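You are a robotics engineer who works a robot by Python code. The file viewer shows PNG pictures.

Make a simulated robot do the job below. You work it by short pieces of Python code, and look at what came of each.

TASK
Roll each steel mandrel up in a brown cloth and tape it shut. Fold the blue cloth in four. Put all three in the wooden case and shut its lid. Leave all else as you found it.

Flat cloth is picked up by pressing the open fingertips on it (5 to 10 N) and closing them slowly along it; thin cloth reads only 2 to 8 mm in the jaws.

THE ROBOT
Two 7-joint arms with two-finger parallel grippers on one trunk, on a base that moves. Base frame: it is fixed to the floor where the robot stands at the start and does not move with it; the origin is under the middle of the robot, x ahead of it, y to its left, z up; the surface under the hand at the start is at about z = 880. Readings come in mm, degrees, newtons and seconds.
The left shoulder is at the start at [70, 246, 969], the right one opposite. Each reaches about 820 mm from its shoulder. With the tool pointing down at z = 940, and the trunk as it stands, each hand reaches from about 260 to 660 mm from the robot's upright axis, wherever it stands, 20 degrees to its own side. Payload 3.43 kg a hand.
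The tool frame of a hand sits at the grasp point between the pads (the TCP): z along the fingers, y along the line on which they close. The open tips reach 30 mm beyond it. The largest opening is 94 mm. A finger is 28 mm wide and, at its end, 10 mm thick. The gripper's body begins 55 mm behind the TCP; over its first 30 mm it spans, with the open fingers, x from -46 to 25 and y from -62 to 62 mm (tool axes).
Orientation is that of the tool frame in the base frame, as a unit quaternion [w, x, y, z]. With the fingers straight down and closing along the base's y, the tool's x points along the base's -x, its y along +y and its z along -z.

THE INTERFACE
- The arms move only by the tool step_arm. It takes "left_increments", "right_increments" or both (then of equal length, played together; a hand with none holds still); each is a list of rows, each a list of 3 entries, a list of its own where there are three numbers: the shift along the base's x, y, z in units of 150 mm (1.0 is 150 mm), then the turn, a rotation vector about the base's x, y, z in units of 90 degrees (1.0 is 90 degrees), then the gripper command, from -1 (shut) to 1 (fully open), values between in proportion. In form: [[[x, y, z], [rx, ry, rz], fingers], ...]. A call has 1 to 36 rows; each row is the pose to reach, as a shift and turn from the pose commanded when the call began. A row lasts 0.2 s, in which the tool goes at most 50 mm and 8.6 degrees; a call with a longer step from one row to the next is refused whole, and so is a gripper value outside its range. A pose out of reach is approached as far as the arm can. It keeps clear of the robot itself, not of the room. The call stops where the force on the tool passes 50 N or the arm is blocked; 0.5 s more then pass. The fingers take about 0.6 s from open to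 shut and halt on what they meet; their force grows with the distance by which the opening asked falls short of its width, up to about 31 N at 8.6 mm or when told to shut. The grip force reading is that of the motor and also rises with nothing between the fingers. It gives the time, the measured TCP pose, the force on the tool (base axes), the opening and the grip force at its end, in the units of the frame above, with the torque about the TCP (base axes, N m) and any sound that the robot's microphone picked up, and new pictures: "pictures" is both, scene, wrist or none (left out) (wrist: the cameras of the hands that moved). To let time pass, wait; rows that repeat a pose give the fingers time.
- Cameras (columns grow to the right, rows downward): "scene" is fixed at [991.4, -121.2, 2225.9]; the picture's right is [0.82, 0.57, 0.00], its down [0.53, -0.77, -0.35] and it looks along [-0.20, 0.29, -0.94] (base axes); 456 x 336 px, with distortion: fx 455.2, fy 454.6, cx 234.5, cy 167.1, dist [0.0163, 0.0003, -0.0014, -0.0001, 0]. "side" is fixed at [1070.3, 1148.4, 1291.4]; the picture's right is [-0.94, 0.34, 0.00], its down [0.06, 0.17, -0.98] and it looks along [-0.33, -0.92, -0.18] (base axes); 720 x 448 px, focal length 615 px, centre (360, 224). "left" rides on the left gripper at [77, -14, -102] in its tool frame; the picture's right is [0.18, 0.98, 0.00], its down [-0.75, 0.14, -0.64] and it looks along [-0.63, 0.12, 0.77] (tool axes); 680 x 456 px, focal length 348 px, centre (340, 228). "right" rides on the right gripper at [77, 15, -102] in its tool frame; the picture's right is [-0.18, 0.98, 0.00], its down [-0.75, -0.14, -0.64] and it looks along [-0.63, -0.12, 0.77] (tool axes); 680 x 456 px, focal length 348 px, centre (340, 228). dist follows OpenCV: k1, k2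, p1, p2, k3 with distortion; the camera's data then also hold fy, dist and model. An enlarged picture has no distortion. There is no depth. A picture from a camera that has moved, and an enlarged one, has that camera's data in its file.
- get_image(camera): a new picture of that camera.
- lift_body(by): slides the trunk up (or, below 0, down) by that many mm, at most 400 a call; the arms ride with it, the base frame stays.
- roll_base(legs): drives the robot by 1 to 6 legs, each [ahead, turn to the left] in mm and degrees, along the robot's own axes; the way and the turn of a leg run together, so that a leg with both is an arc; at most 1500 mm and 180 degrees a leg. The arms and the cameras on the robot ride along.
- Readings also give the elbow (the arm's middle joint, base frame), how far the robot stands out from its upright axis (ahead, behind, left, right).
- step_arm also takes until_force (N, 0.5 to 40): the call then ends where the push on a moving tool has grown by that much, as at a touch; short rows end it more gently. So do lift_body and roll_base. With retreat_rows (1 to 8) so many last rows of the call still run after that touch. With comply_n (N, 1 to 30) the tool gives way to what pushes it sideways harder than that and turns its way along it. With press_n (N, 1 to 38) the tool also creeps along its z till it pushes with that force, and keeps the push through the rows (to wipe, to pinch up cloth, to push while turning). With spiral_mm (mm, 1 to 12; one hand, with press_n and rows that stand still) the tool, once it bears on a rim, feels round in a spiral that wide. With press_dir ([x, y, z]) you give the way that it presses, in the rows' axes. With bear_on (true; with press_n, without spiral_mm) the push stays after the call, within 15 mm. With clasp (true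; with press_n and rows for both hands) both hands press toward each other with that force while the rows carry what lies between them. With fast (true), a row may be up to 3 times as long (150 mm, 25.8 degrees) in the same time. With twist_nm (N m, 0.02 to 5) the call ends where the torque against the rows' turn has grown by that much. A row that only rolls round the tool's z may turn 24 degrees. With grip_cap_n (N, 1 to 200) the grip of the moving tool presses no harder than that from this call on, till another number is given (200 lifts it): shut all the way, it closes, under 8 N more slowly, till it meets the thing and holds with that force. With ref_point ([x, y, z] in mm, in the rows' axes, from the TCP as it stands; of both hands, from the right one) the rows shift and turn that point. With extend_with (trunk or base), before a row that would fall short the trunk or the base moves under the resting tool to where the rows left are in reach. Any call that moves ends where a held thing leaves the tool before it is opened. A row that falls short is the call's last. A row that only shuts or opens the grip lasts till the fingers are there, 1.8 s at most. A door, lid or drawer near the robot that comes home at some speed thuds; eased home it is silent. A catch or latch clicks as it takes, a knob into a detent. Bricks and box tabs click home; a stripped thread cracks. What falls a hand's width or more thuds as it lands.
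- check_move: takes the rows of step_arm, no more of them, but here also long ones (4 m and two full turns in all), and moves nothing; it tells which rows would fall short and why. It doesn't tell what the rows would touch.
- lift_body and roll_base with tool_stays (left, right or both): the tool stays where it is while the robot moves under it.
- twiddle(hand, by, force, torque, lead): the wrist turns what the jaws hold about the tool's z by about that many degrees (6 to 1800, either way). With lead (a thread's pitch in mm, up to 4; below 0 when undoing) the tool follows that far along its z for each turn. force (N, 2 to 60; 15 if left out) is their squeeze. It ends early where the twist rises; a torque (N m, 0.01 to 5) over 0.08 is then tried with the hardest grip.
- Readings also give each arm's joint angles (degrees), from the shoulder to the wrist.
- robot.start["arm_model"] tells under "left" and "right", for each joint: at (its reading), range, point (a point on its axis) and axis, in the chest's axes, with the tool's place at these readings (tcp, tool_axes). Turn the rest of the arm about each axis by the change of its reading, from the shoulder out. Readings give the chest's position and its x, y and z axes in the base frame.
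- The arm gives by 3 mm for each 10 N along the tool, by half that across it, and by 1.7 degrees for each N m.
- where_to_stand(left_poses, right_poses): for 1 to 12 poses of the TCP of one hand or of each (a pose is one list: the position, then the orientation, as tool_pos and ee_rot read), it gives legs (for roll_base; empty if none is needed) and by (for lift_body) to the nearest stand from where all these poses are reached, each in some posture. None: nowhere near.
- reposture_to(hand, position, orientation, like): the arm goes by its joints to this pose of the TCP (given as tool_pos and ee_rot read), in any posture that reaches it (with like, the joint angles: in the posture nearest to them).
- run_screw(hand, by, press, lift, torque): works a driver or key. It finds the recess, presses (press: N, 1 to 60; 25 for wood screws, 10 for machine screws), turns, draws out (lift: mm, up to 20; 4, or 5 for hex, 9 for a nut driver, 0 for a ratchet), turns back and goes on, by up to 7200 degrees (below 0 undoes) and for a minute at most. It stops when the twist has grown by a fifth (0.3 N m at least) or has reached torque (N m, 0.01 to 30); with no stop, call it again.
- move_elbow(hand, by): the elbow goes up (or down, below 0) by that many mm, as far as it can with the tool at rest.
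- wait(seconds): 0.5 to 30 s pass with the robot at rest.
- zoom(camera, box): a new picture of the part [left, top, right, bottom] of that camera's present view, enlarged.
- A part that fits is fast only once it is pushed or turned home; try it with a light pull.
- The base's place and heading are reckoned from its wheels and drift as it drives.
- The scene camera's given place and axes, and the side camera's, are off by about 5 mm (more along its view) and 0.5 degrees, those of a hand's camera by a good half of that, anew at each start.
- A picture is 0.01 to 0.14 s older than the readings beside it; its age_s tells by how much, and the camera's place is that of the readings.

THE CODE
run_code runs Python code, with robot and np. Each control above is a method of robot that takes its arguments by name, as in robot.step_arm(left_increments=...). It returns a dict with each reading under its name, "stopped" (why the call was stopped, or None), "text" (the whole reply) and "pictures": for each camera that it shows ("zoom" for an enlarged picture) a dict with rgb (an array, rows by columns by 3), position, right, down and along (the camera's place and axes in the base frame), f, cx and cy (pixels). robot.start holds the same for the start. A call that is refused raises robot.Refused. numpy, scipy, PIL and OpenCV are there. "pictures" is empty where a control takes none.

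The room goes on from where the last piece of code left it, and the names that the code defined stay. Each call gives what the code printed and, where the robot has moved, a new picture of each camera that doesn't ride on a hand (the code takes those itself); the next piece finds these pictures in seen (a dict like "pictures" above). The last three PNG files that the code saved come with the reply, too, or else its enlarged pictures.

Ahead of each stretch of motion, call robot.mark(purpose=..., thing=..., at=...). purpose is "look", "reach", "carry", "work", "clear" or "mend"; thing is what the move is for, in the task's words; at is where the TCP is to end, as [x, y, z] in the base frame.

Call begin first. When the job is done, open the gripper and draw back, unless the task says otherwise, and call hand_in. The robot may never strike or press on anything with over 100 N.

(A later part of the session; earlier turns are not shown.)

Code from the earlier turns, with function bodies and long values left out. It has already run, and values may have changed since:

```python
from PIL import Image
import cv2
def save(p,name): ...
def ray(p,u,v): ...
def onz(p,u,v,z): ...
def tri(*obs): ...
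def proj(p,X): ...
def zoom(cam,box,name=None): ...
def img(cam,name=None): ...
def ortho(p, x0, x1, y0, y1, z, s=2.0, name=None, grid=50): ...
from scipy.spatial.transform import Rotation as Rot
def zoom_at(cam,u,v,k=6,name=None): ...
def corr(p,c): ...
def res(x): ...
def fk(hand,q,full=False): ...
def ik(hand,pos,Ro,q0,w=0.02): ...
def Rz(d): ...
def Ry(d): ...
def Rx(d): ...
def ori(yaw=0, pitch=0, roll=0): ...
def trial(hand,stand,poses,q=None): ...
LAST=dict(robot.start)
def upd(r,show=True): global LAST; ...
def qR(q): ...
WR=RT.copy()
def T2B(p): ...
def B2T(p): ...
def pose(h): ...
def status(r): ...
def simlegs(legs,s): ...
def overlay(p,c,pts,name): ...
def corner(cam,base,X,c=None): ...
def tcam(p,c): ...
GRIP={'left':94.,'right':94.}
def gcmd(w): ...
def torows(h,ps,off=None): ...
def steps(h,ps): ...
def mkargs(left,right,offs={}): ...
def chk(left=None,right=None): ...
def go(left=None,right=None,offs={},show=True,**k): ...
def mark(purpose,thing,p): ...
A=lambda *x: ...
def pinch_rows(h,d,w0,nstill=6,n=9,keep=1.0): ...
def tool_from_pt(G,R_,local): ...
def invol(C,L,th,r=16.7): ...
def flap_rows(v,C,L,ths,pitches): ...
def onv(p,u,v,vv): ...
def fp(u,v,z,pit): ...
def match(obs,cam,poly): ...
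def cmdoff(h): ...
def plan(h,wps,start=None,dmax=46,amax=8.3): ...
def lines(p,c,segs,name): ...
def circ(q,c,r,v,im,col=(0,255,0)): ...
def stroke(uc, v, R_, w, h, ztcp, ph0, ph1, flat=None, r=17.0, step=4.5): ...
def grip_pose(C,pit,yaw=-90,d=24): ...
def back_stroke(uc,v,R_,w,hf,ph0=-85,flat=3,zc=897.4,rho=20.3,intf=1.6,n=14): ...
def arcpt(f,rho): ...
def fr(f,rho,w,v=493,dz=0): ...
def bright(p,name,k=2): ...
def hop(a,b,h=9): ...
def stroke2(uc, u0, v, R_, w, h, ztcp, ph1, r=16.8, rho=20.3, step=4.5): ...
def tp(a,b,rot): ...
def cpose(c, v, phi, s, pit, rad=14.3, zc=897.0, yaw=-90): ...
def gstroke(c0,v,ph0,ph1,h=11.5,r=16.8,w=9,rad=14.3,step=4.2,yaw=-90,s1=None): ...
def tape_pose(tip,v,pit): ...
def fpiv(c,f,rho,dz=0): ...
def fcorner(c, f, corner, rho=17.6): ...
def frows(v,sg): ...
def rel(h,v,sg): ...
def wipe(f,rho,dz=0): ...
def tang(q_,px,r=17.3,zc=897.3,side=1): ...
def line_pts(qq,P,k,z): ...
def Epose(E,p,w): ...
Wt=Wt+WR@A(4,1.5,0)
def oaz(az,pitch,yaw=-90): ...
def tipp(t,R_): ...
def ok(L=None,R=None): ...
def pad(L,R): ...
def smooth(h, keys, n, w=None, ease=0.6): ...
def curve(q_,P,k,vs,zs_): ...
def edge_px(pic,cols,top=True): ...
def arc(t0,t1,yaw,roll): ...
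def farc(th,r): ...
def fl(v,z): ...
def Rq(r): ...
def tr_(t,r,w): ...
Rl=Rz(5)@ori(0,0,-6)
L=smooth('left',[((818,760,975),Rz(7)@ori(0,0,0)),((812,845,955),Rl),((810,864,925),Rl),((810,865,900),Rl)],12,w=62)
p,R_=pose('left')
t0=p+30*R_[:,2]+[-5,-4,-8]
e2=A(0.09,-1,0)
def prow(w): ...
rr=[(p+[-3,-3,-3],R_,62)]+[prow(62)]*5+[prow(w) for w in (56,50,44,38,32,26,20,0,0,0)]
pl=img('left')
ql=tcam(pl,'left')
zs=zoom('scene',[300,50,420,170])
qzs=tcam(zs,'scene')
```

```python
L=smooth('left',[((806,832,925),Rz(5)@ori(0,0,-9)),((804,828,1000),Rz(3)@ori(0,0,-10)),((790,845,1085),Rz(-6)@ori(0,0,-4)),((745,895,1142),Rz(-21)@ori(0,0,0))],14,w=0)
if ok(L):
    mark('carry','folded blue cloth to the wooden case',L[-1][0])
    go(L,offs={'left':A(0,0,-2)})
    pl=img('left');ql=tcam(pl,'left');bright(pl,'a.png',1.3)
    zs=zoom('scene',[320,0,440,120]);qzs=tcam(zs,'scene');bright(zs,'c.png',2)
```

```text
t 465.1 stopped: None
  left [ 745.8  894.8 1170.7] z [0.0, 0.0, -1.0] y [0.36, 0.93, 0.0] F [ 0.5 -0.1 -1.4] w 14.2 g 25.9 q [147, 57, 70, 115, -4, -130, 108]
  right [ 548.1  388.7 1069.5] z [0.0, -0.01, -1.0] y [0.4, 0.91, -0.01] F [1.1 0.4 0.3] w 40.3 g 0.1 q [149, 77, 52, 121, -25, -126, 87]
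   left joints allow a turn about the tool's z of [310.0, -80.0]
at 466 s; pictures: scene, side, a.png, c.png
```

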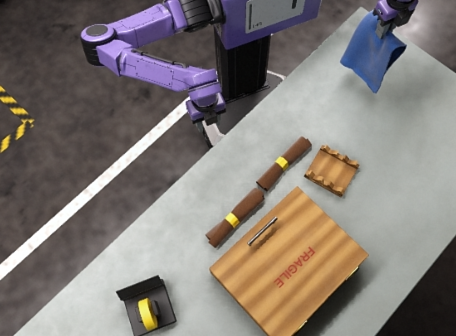

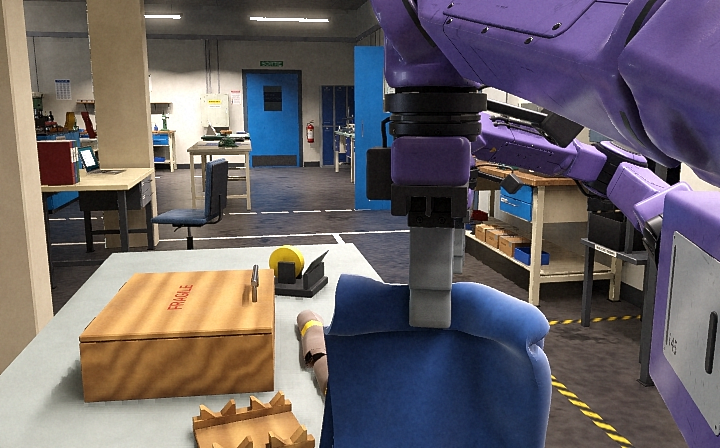

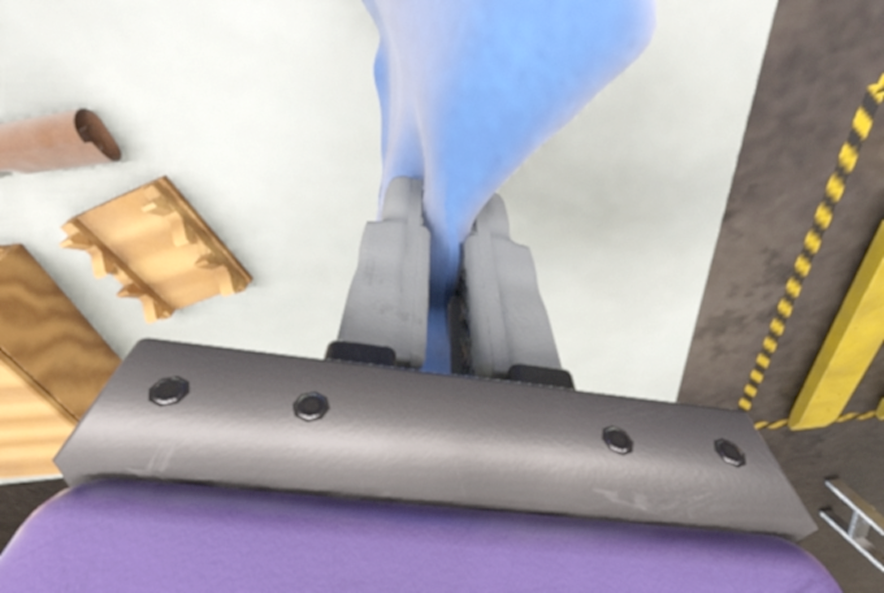

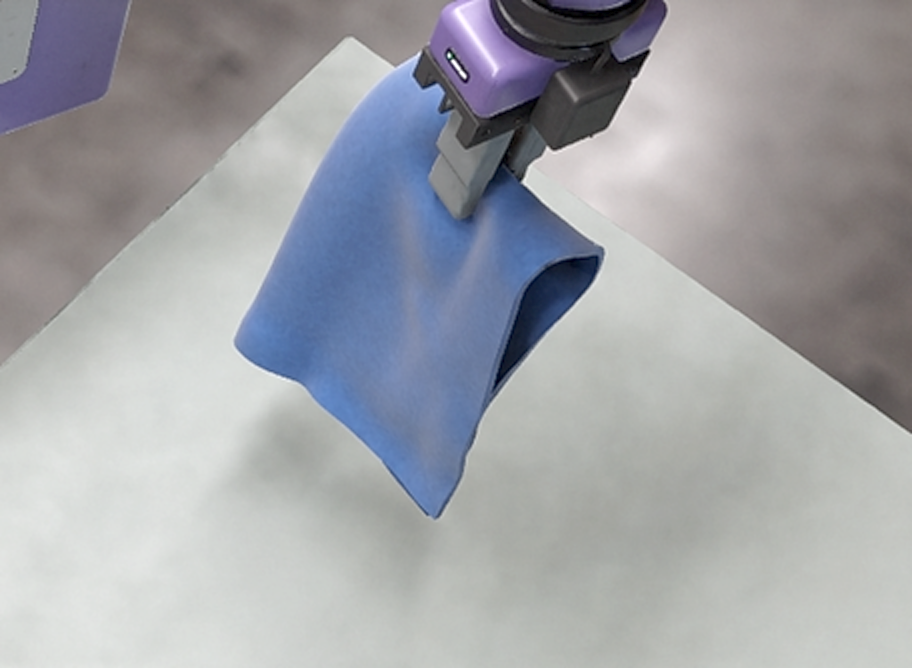

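```python
s0=B2T(A(455.2,790.5,0));legs=[[0,-64],[293,0],[237,85]]
print(s0,simlegs(legs,(s0[0],s0[1],-23.7)))
mark('carry','folded blue cloth to the wooden case',A(860,590,1305))
r=upd(robot.lift_body(by=135))
r=upd(robot.roll_base(legs=legs))
print([l for l in r['text'].split('\n') if 'robot x' in l or 'chest pos' in l or 'trunk travel' in l])
pr=img('right');qr=tcam(pr,'right');bright(pr,'b.png',1.5)
pl=img('left');ql=tcam(pl,'left');bright(pl,'a.png',1.5)
```

```text
[318.7 848.    0. ] [482.5 402.1  -2.7]
t 468.0 stopped: None
  left [ 746.   894.4 1305.4] z [-0.0, 0.0, -1.0] y [0.36, 0.93, 0.0] F [ 0.1  0.8 -2.1] w 14.2 g 26.1 q [147, 57, 70, 115, -4, -130, 107]
  right [ 548.6  388.7 1204.2] z [0.0, -0.01, -1.0] y [0.4, 0.91, -0.01] F [0.8 0.  0. ] w 40.3 g 0.0 q [149, 77, 52, 121, -25, -126, 87]
t 476.9 stopped: None
  left [ 873.6  590.3 1305.4] z [-0.0, 0.01, -1.0] y [0.03, 1.0, 0.01] F [ 0.1  0.  -0.8] w 13.5 g 23.9 q [148, 57, 69, 115, -3, -130, 107]
  right [ 857.3   47.3 1204.1] z [0.0, -0.01, -1.0] y [0.08, 1.0, -0.01] F [0.2 0.5 0.3] w 40.3 g 0.0 q [149, 77, 52, 121, -25, -126, 87]
   cut short leg 3
['trunk travel left (down, up): [-833.0, 7.0]', 'robot x, y, heading: [551.9, 324.8, -13.4]', 'chest position: [553.0, 323.1, 1253.1]']
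at 478 s; pictures: scene, side, b.png, a.png
```

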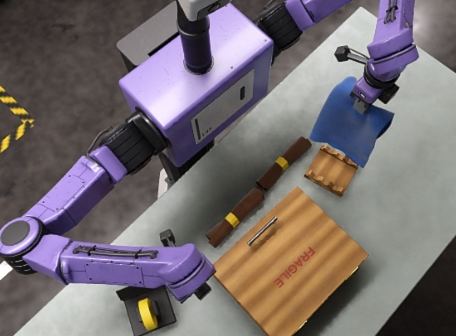

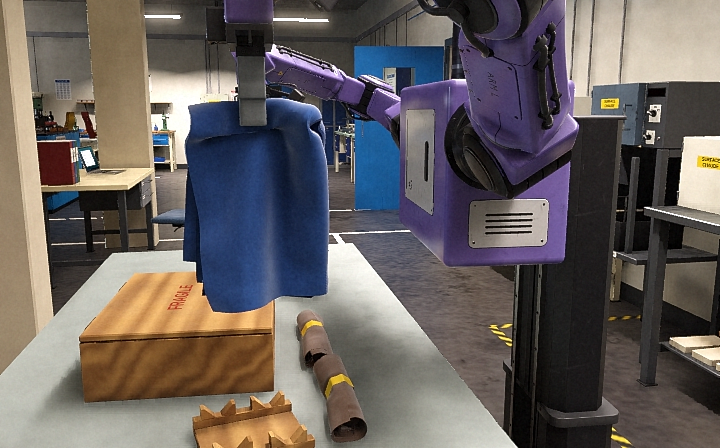

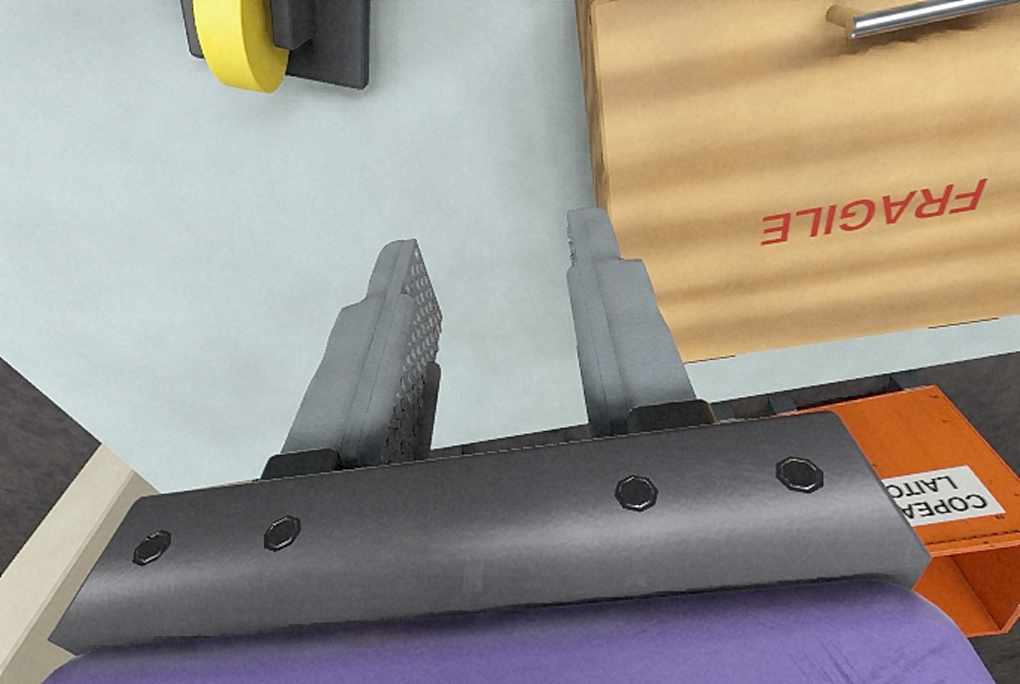

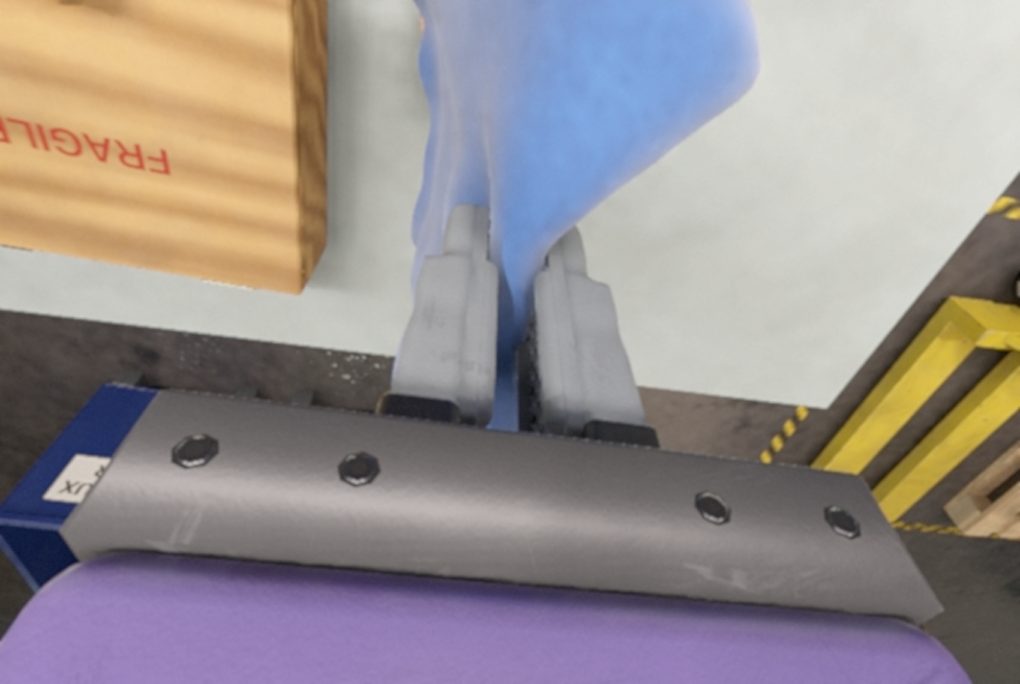

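```python
print([l for l in r['text'].split('\n') if 'cut' in l or 'sound' in l or 'stop' in l or 'bump' in l], r.get('stopped'))
print(B2T(A(551.9,324.8,0)))
print('R: lid nearR?',onz(qr,594/1.5,5/1.5,980).round(1),'handle R end',onz(qr,853/1.5,27/1.5,1016.5).round(1),'far edge',[onz(qr,x/1.5,y/1.5,980).round(1).tolist() for x,y in[(690,361),(1015,314)]],'right edge',onz(qr,610/1.5,205/1.5,980).round(1))
print('L: lid farL',onz(ql,302/1.5,293/1.5,980).round(1),'left edge',onz(ql,292/1.5,5/1.5,980).round(1),'table far-left',onz(ql,828/1.5,409/1.5,880.5).round(1))
zs=zoom('scene',[200,170,380,336]);qzs=tcam(zs,'scene');ortho(qzs,780,1150,50,480,980,2.2,'c.png');
```

```text
['cut short: leg 3'] None
[488.7 403.8   0. ]
R: lid nearR? [831.9 102.1 980. ] handle R end [ 867.   217.1 1016.5] far edge [[1104.6, 140.0, 980.0], [1118.6, 386.2, 980.0]] right edge [947.   94.5 980. ]
L: lid farL [1118.   422.7  980. ] left edge [871.7 439.1 980. ] table far-left [1288.1 1135.7  880.5]
at 480 s; pictures: c.png
```

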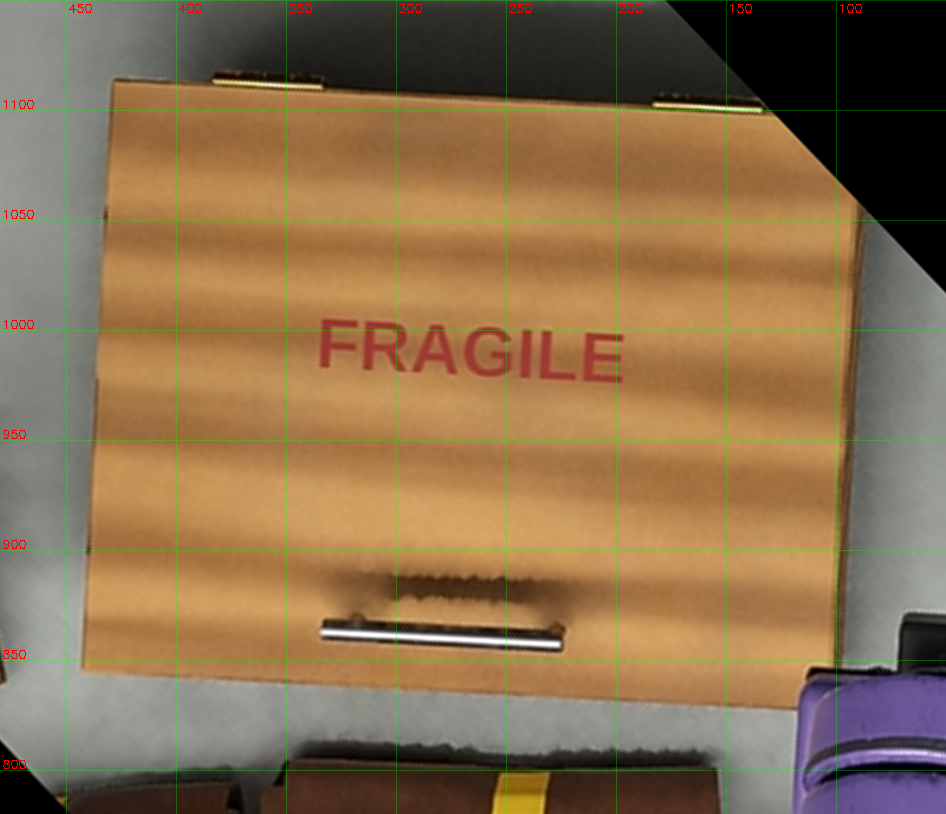

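```python
Wt=Wt+WR@A(5,-4.5,0)
CAZ=-3.2;ca=Rz(CAZ)@A(1,0,0);cb=Rz(CAZ)@A(0,1,0);ez=A(0,0,1)
H0=A(864.7,272.5,1016.3);HG=H0+243.8*ca;HG[2]=972
def bar(al):
    a=np.radians(al);d=H0-HG;x,z=d@ca,d[2]
    return HG+ca*(x*np.cos(a)+z*np.sin(a))+ez*(-x*np.sin(a)+z*np.cos(a))
def hpose(al,p,depth,w,sw=10,dy=0):
    R_=Rz(CAZ)@ori(90,p);R_=Rot.from_rotvec(R_[:,1]*np.radians(-sw)).as_matrix()@R_
    return (bar(al)+R_[:,2]*(depth-30)+R_[:,1]*dy,R_,w)
print(hpose(0,50,18,15)[1][:,2],hpose(0,50,18,15)[1][:,1])
pre=hpose(0,48,-28,30)
Rr=plan('right',[(A(840,140,1150),Rz(CAZ)@ori(42,20),34,5),(pre[0]+[-4,-25,25],Rz(CAZ)@ori(82,43),30,5),(pre[0],pre[1],30,2)])
def pit(al): return float(np.interp(al,[0,30,45,60,75,90,100],[48,48,44,35,23,10,2]))
arcrows=[hpose(al,pit(al),20,15) for al in range(0,96,8)]
print(len(Rr),ok(None,Rr+[hpose(0,48,18,30)]+arcrows))
```

```text
[ 0.8  0.1 -0.6] [-0.6  0.  -0.8]
right hand would fall short: row 9, 10, 11, 12, 13, 14, 15, 16, 17, 18, 19, 20, 21, 22, 23, 24 (row 9: joint 4 at its end (1 is at the shoulder); short by 17.0 mm and 6.0 degrees; another posture of the arm reaches the last pose; with extend_with the robot looks for a place from which the rows are in reach)
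18 False
at 481 s; pictures: scene, side
```

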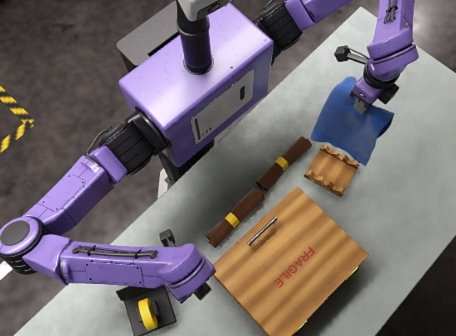

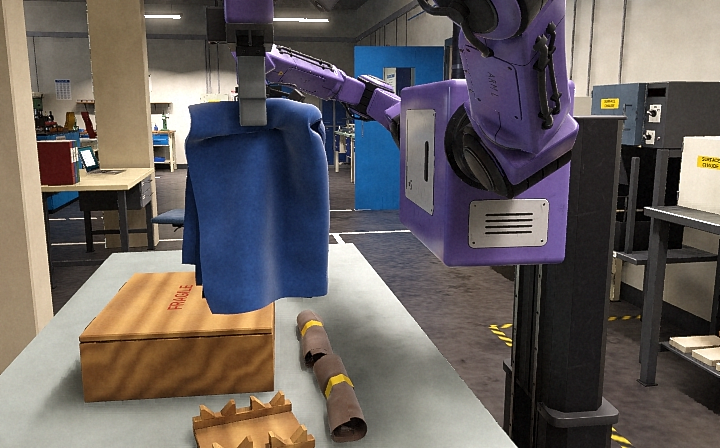

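```python
def pit(al): return float(np.interp(al,[0,15,35,50,60,75,90,100],[42,46,47,42,35,23,10,2]))
def swf(al): return float(np.interp(al,[0,40,90],[-8,0,3]))
pre=hpose(0,34,-22,30,sw=-8)
Rr=plan('right',[(A(860,190,1150),Rz(CAZ)@ori(48,10),34,5),(pre[0]+[4,-4,22],Rz(CAZ)@ori(88,28,-6),30,5),(pre[0],pre[1],30,2)])
arcrows=[hpose(al,pit(al),20,15,sw=swf(al)) for al in range(0,101,10)]
print(len(Rr),ok(None,Rr+[hpose(0,42,18,30,sw=-8)]+arcrows))
```

```text
right hand would fall short: row 30 (row 30: the arm is stretched; short by 32.0 mm and 6.0 degrees; no clear posture reaches the last pose from here; it does with the base 100.0 mm ahead and 0.0 to the left; it does with the tool turned by [-6.0, -29.0, -2.0] degrees about the base axes; with extend_with the robot looks for a place from which the rows are in reach)
18 False
at 481 s; pictures: scene, side
```

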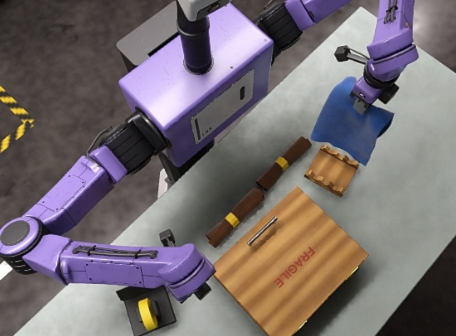

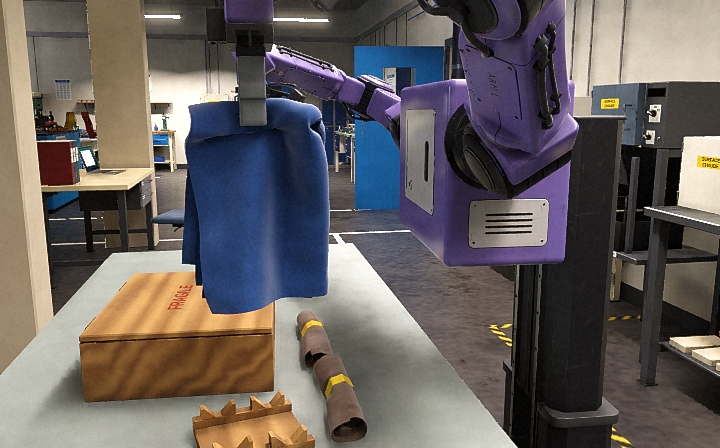

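```python
if ok(None,Rr):
    mark('reach','handle of the case lid',pre[0])
    go(None,Rr)
    pr=img('right');qr=tcam(pr,'right')
    im=np.ascontiguousarray(cv2.resize(pr['rgb'],None,fx=1.5,fy=1.5,interpolation=cv2.INTER_CUBIC))
    for s in np.linspace(-51,51,7):
        x,y=proj(qr,H0+cb*s)*1.5;cv2.circle(im,(int(x),int(y)),2,(255,0,0),-1)
    for s in np.linspace(-170,170,12):
        x,y=proj(qr,A(835.9,273.5,980)+cb*s)*1.5;cv2.circle(im,(int(x),int(y)),2,(0,255,0),-1)
    Image.fromarray(im).save('b.png')
    zd=zoom('side',[215,215,335,320]);bright(zd,'a.png',1.2)
```

```text
t 484.7 stopped: None
  left [ 868.1  594.8 1305.6] z [-0.0, 0.01, -1.0] y [0.03, 1.0, 0.01] F [ 0.2  0.1 -1.1] w 13.2 g 22.6 q [148, 57, 69, 115, -3, -130, 107]
  right [ 836.  281. 1059.] z [0.54, -0.16, -0.82] y [-0.83, 0.05, -0.56] F [ 1.  -1.9 -1.7] w 31.4 g 0.1 q [120, 30, 60, 144, -85, -97, 57]
   right joints allow a turn about the tool's z of [110.0, -230.0]
at 485 s; pictures: scene, side, b.png, a.png
```

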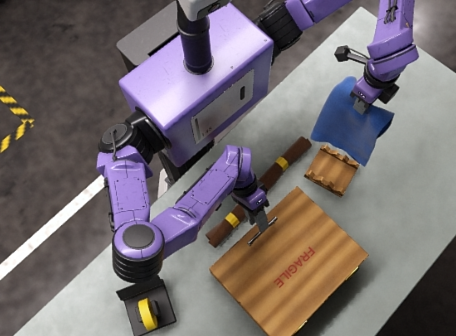

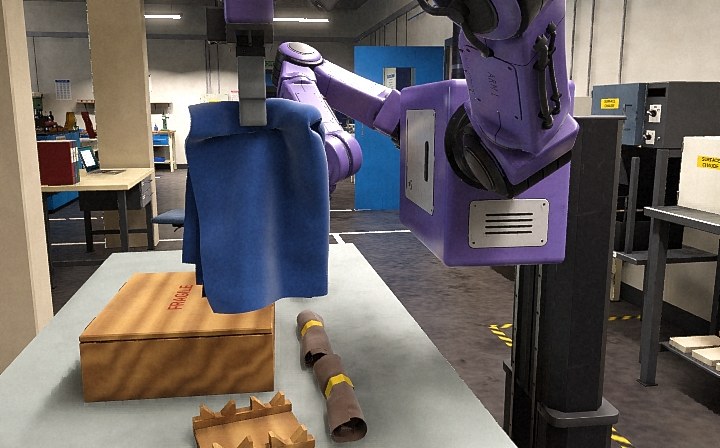

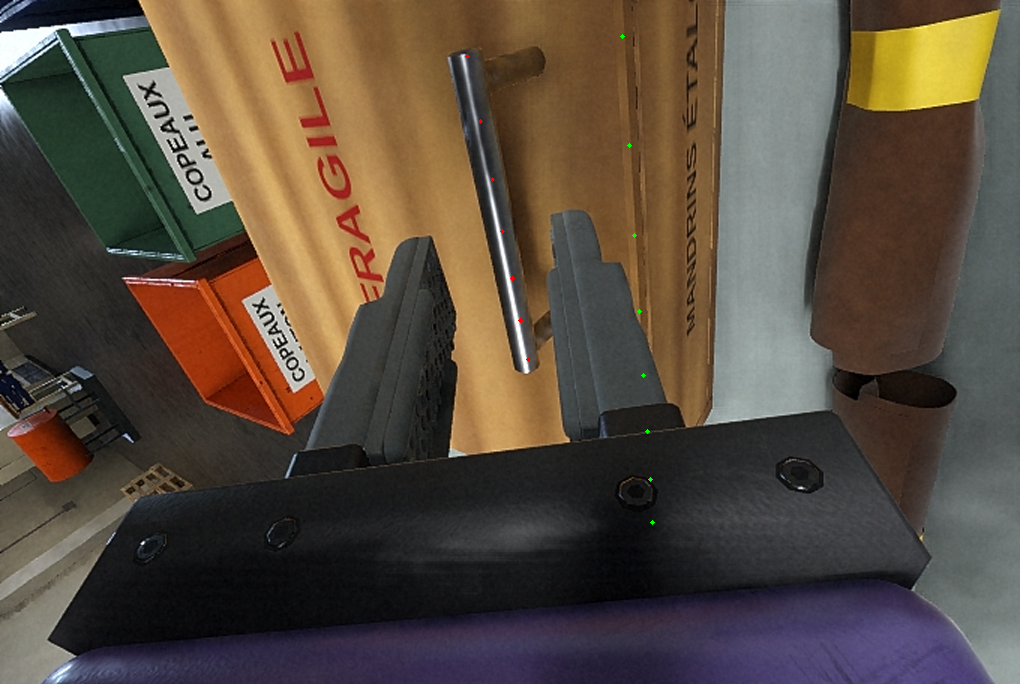

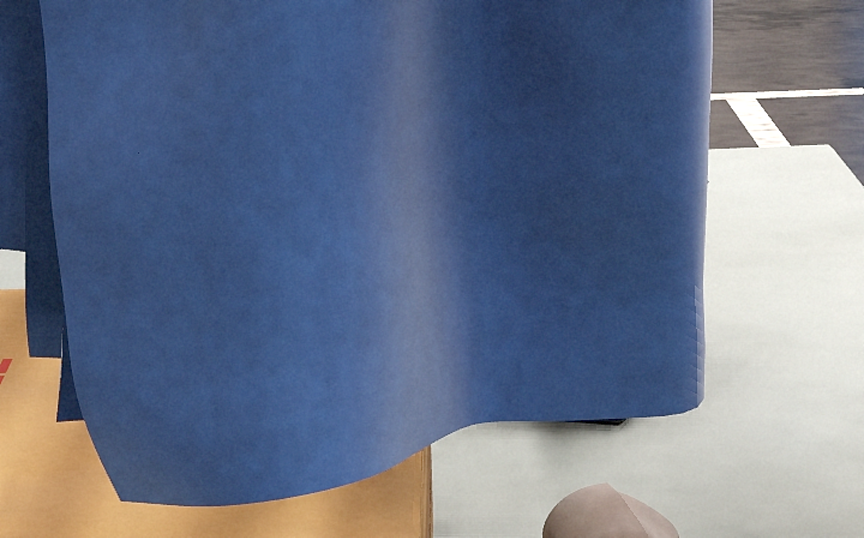

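```python
H0=H0+A(0.9,0,0.7);HG=H0+243*ca;HG[2]=972
rr=[hpose(0,36,-8,30,sw=-8),hpose(0,39,8,28,sw=-8),hpose(0,42,18,26,sw=-8),hpose(0,42,19,14,sw=-8),hpose(0,42,19,14,sw=-8)]
for al in (1,2.5,5,8.5,13,18,23,28,32,35):
    db=np.radians(al+pit(al)-42)
    rr.append(hpose(al,pit(al),19-5*db*0.7,14,sw=swf(al),dy=-1.5))
if ok(None,rr):
    mark('work','open the lid of the wooden case',rr[-1][0])
    go(None,rr)
    pr=img('right');qr=tcam(pr,'right');bright(pr,'b.png',1.5)
```

```text
t 489.5 stopped: None
  left [ 867.6  594.4 1305.9] z [-0.0, 0.01, -1.0] y [0.03, 1.0, 0.01] F [-0.3 -0.  -1.2] w 13.5 g 22.5 q [148, 57, 69, 115, -3, -130, 107]
  right [ 925.1  269.4 1158. ] z [0.73, -0.06, -0.68] y [-0.68, 0.04, -0.73] F [-1.4 -1.9 -4.5] w 14.9 g 1.5 q [128, 42, 64, 138, -93, -90, 37]
   right joints allow a turn about the tool's z of [130.0, -210.0]
at 490 s; pictures: scene, side, b.png
```

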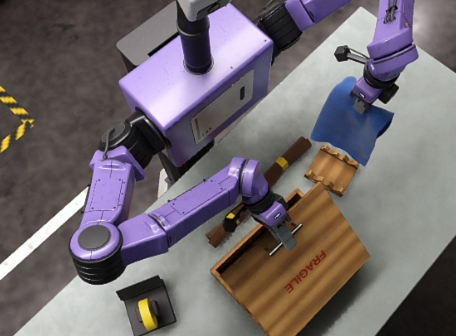

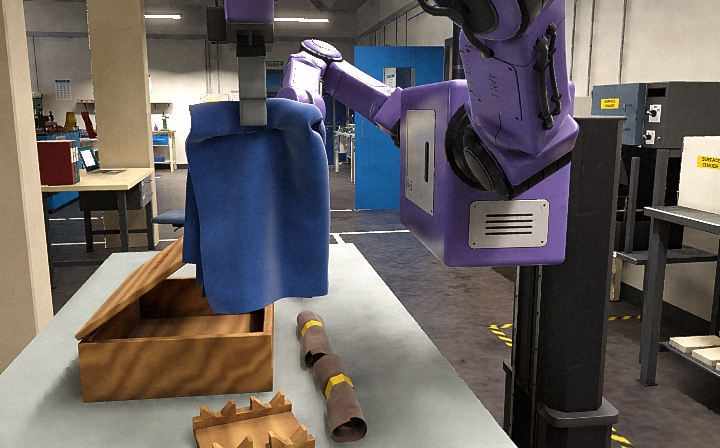

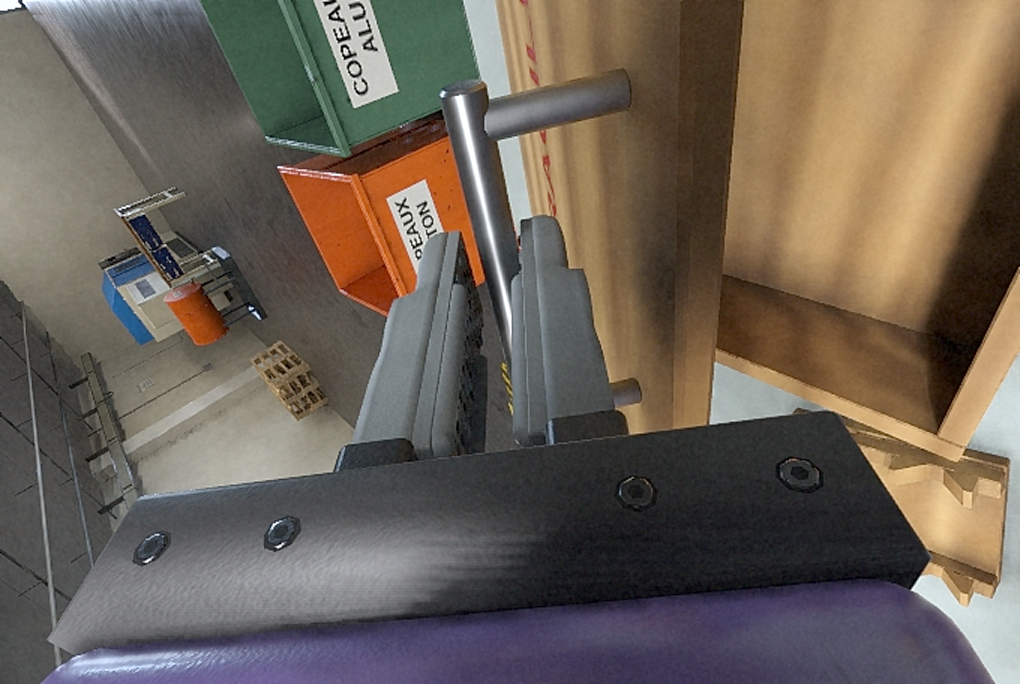

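```python
def bar_from(q_,px,s=-54.5):
    o,d=ray(q_,*px);t=((H0+cb*s-o)@cb)/(d@cb);X=o+d*t-cb*s
    p,R_=pose('right');e=X-HG
    return 'tool',(R_.T@(X-p)).round(1),'radius',round(np.hypot(e@ca,e[2]),1),'angle',round(np.degrees(np.arctan2(e[2],-e@ca))-np.degrees(np.arctan2((H0-HG)[2],243)),1)
print(bar_from(qr,(463/1.5,88/1.5)),np.linalg.norm(H0-HG))
rr=[hpose(al,pit(al),float(np.interp(al,[35,60,88],[16.6,19,22])),14,sw=swf(al),dy=-1.5) for al in (36.5,39.5,44,49.5,55,61,67,72.5,77.5,81.5,84.5,86.5,87.5)]
if ok(None,rr):
    mark('work','open the lid of the wooden case',rr[-1][0])
    go(None,rr)
    pr=img('right');qr=tcam(pr,'right');bright(pr,'b.png',1.5)
```

```text
('tool', array([0.1, 3.1, 5.1]), 'radius', np.float64(256.0), 'angle', np.float64(34.3)) 247.1315439194277
t 493.2 stopped: None
  left [ 867.8  594.7 1305.7] z [-0.0, 0.01, -1.0] y [0.03, 1.0, 0.01] F [-0.2 -0.4 -1.2] w 13.5 g 23.0 q [148, 57, 69, 115, -3, -130, 107]
  right [1143.5  256.7 1225.3] z [0.21, 0.04, -0.98] y [-0.98, 0.06, -0.21] F [-0.4  0.5 -0.4] w 14.2 g 0.1 q [112, 12, 75, 47, -39, -104, -24]
   right joints allow a turn about the tool's z of [220.0, -160.0]
at 493 s; pictures: scene, side, b.png
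```

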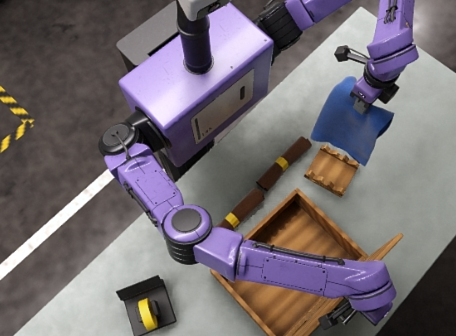

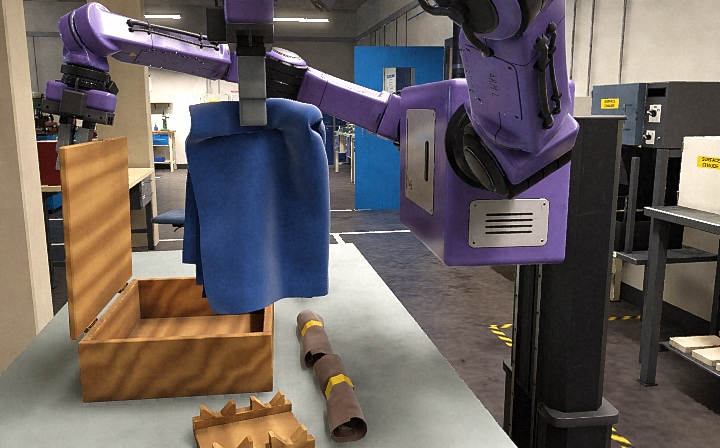

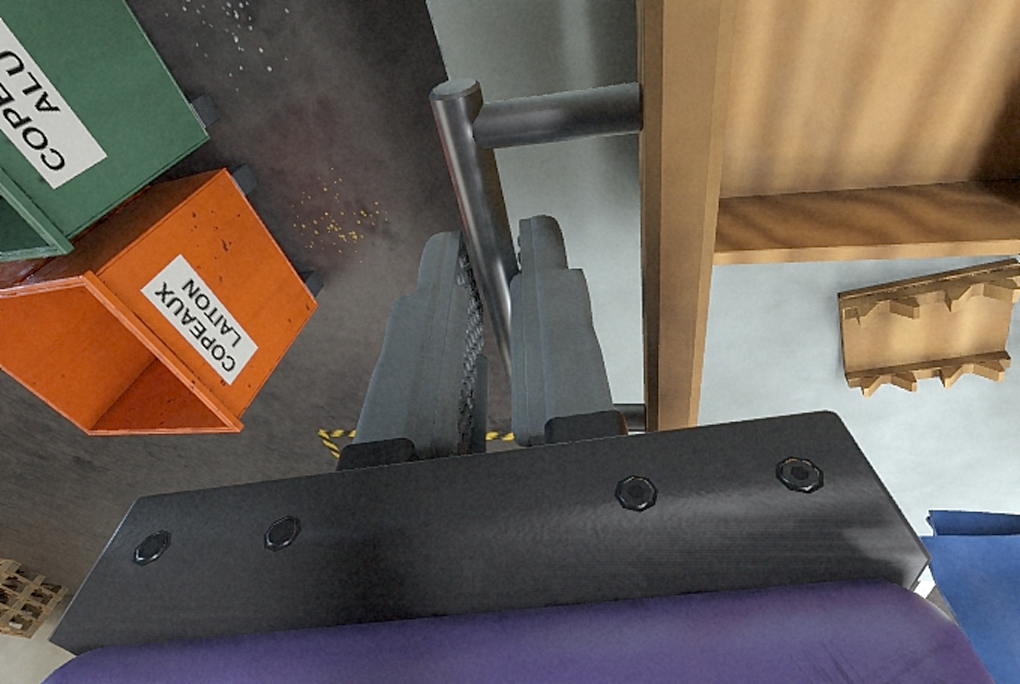

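```python
print(bar_from(qr,(455/1.5,89/1.5),s=-52))
p,R_=pose('right')
mark('clear','handle of the case lid',p)
go(None,[(p,R_,25)]*4,show=False)
import time;time.sleep(1.0)
pr=img('right');qr=tcam(pr,'right');bright(pr,'b.png',1.5)
zd=zoom('side',[20,100,300,410]);bright(zd,'a.png',1.5)
print(LAST['right_width'],LAST['right_ft_force'])
```

```text
('tool', array([ 0.7,  0.6, 16.9]), 'radius', np.float64(239.7), 'angle', np.float64(88.7))
25.4 [-0.1, 0.0, 0.1]
at 494 s; pictures: scene, side, b.png, a.png
```

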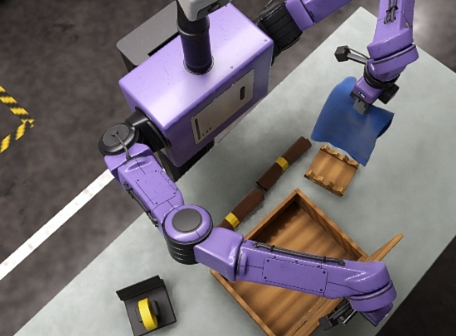

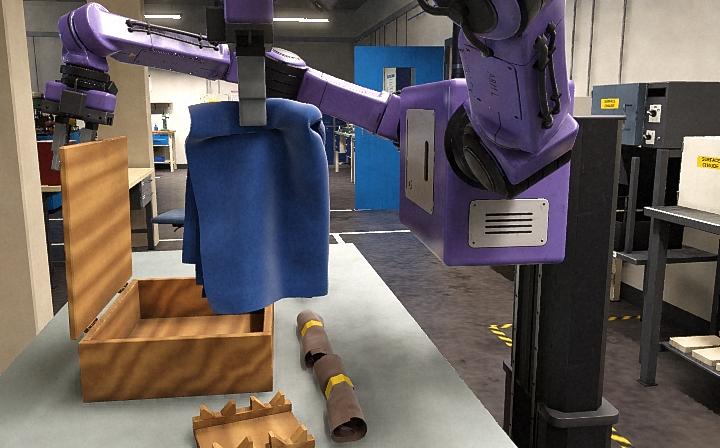

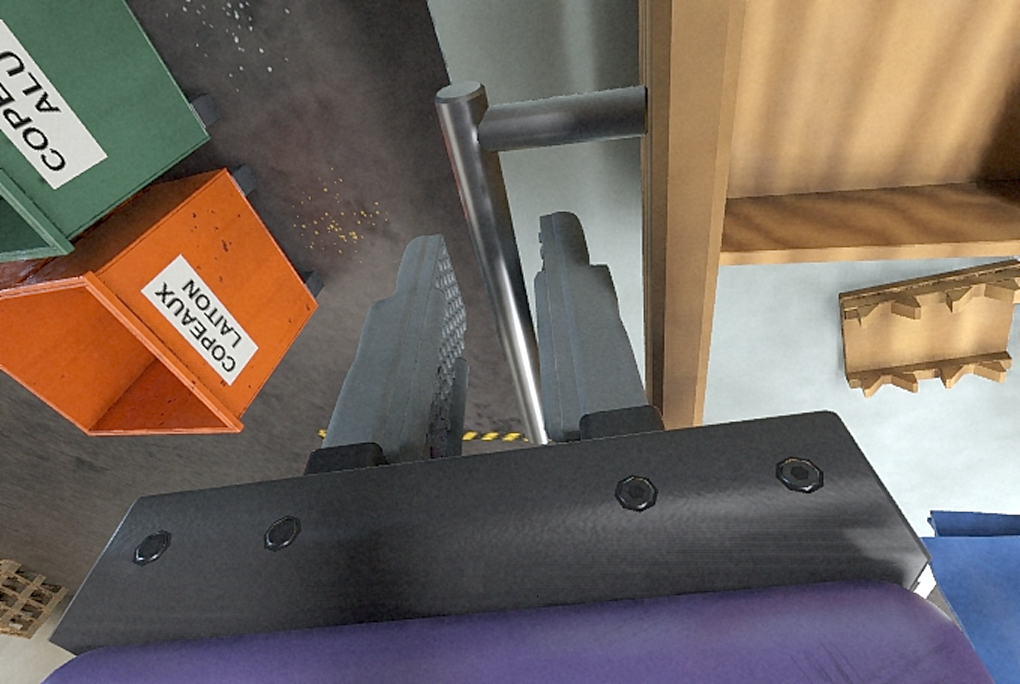

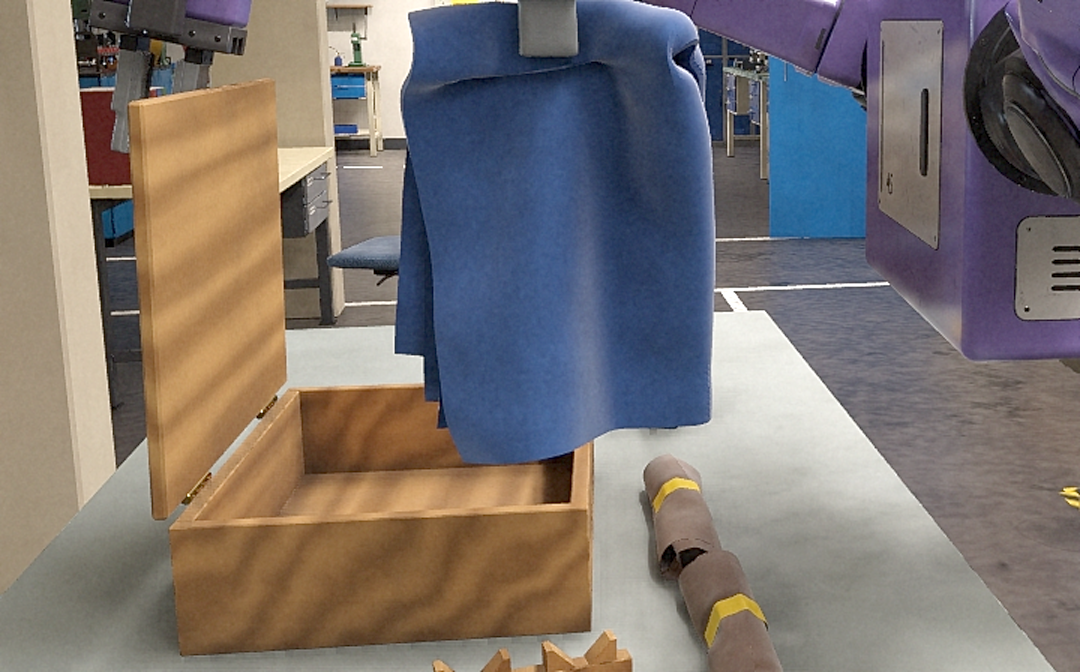

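```python
z0=zoom('right',[260,30,480,180])
r=upd(robot.wait(seconds=2),show=False)
z1=zoom('right',[260,30,480,180])
a=cv2.cvtColor(z0['rgb'],cv2.COLOR_RGB2GRAY).astype('f4');b=cv2.cvtColor(z1['rgb'],cv2.COLOR_RGB2GRAY).astype('f4')
print('bar shift px',cv2.phaseCorrelate(a[40:300,60:300].copy(),b[40:300,60:300].copy()),'zoom',z0['f']/348)
Image.fromarray(np.hstack([z0['rgb'],z1['rgb']])).save('a.png')
zs=zoom('scene',[200,170,380,336]);qzs=tcam(zs,'scene');ortho(qzs,780,1150,50,480,968,2.2,'c.png');
qd=tcam(zd,'side')
print('rim',[onz(qd,x/1.5,y/1.5,968).round(0).tolist() for x,y in [(172,530),(193,521),(570,504),(590,507),(300,391)]])
print('floor',[onv(qd,303/1.5,474/1.5,100).round(0), onv(qd,300/1.5,391/1.5,100).round(0)])
```

```text
bar shift px ((-0.28628880393586087, -0.26114130265241897), 0.8101668807606638) zoom 3.036206896551724
rim [[1114.0, 426.0, 968.0], [1104.0, 411.0, 968.0], [857.0, 426.0, 968.0], [844.0, 434.0, 968.0], [1087.0, 92.0, 968.0]]
floor [array([1088.,  100.,  893.]), array([1086.,  100.,  970.])]
at 496 s; pictures: scene, side, a.png, c.png
```

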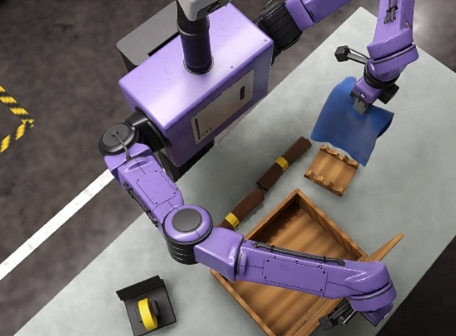

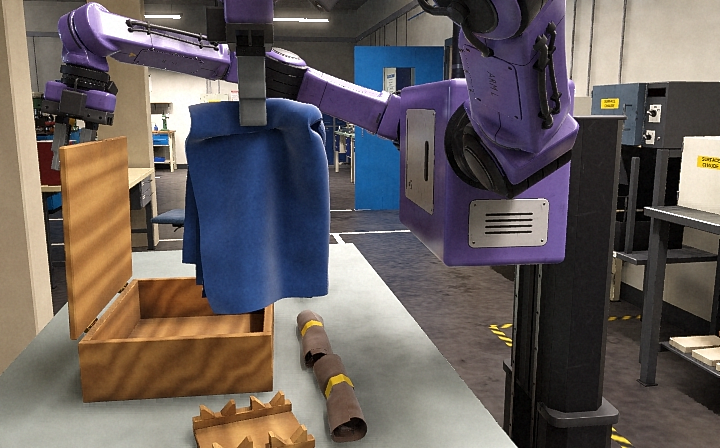

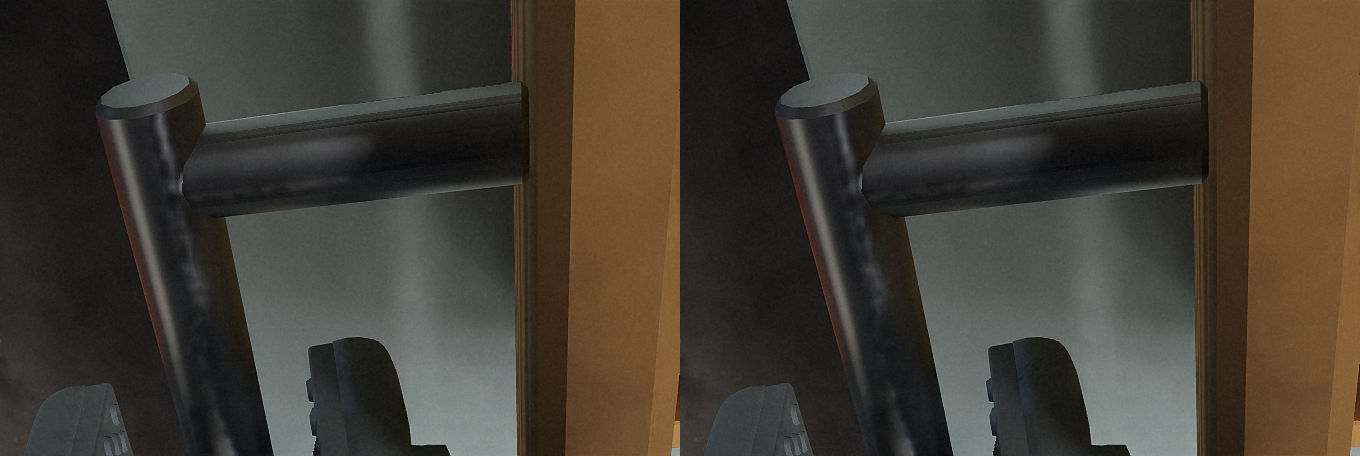

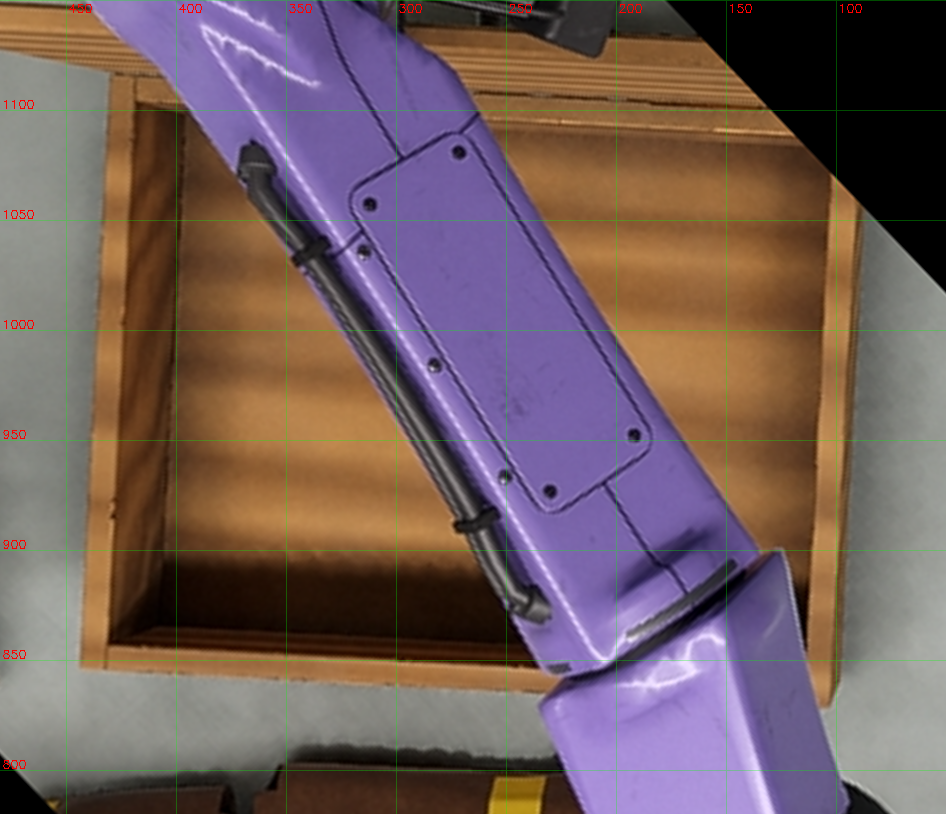

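```python
HOLD=pose('right')
zs=zoom('scene',[300,65,410,175]);qzs=tcam(zs,'scene');bright(zs,'c.png',2)
zd=zoom('side',[150,80,380,330]);qd=tcam(zd,'side');bright(zd,'a.png',1.5)
pr=img('right');qr=tcam(pr,'right')
print(pose('left')[0])
```

```text
[ 868.1  594.5 1305.7]
at 496 s; pictures: c.png, a.png
```

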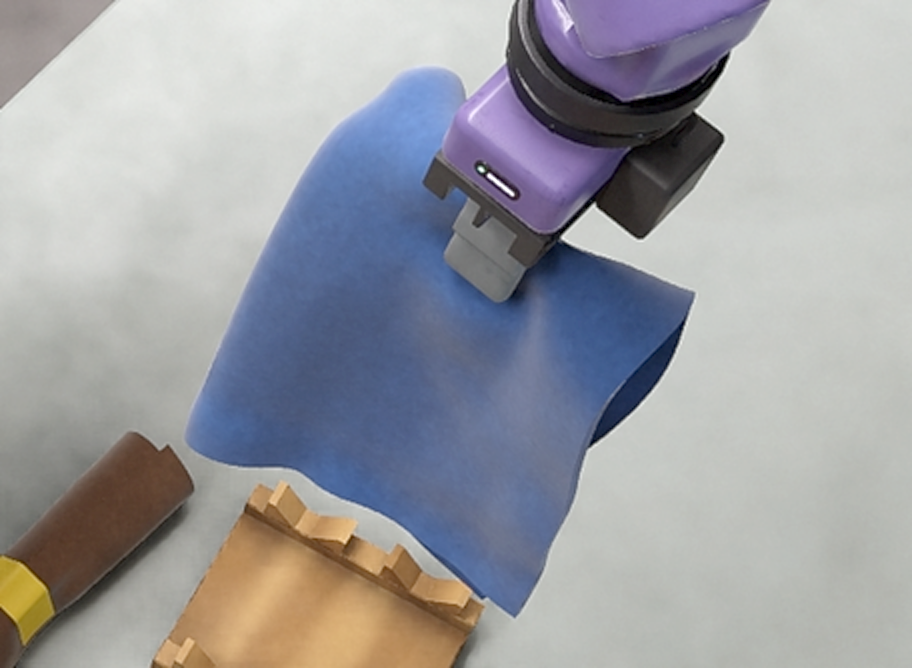

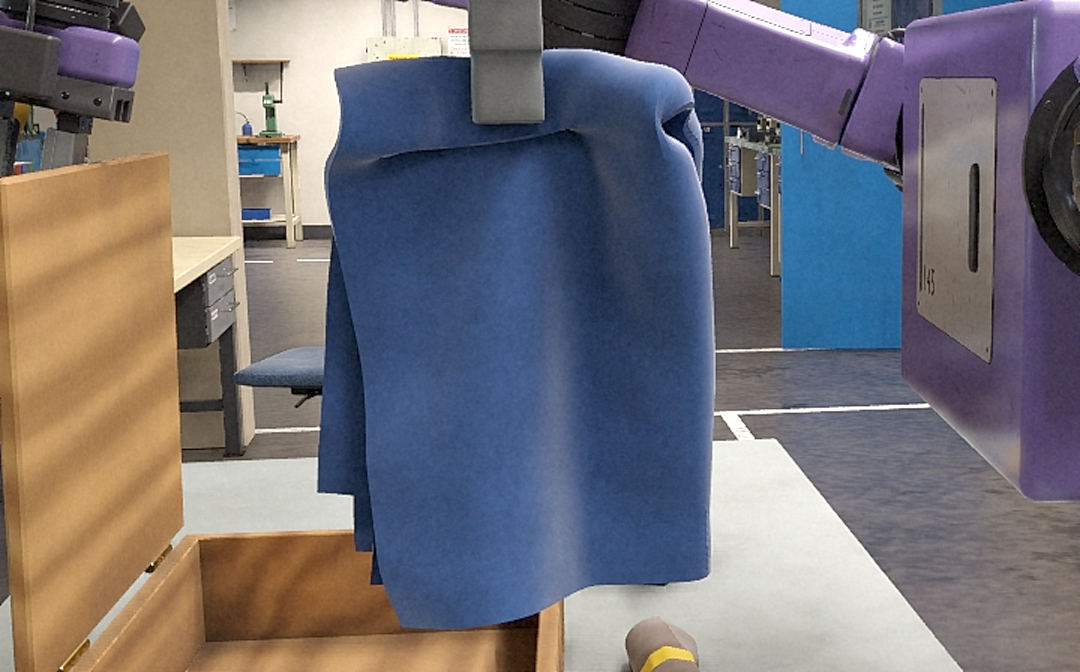

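```python
print(pose('left')); print(pose('right')); print(GRIP, HOLD)
s=img('side','side.png'); sc=img('scene','scene.png')
```

```text
(array([ 868.1,  594.5, 1305.7]), array([[-1.,  0., -0.],
       [ 0.,  1.,  0.],
       [ 0.,  0., -1.]]))
(array([1144.6,  256. , 1225.1]), array([[-0. , -1. ,  0.2],
       [-1. ,  0.1,  0. ],
       [-0.1, -0.2, -1. ]]))
{'left': 0, 'right': 25} (array([1144.6,  256. , 1225.1]), array([[-0. , -1. ,  0.2],
       [-1. ,  0.1,  0. ],
       [-0.1, -0.2, -1. ]]))
at 496 s; pictures: side.png, scene.png
```

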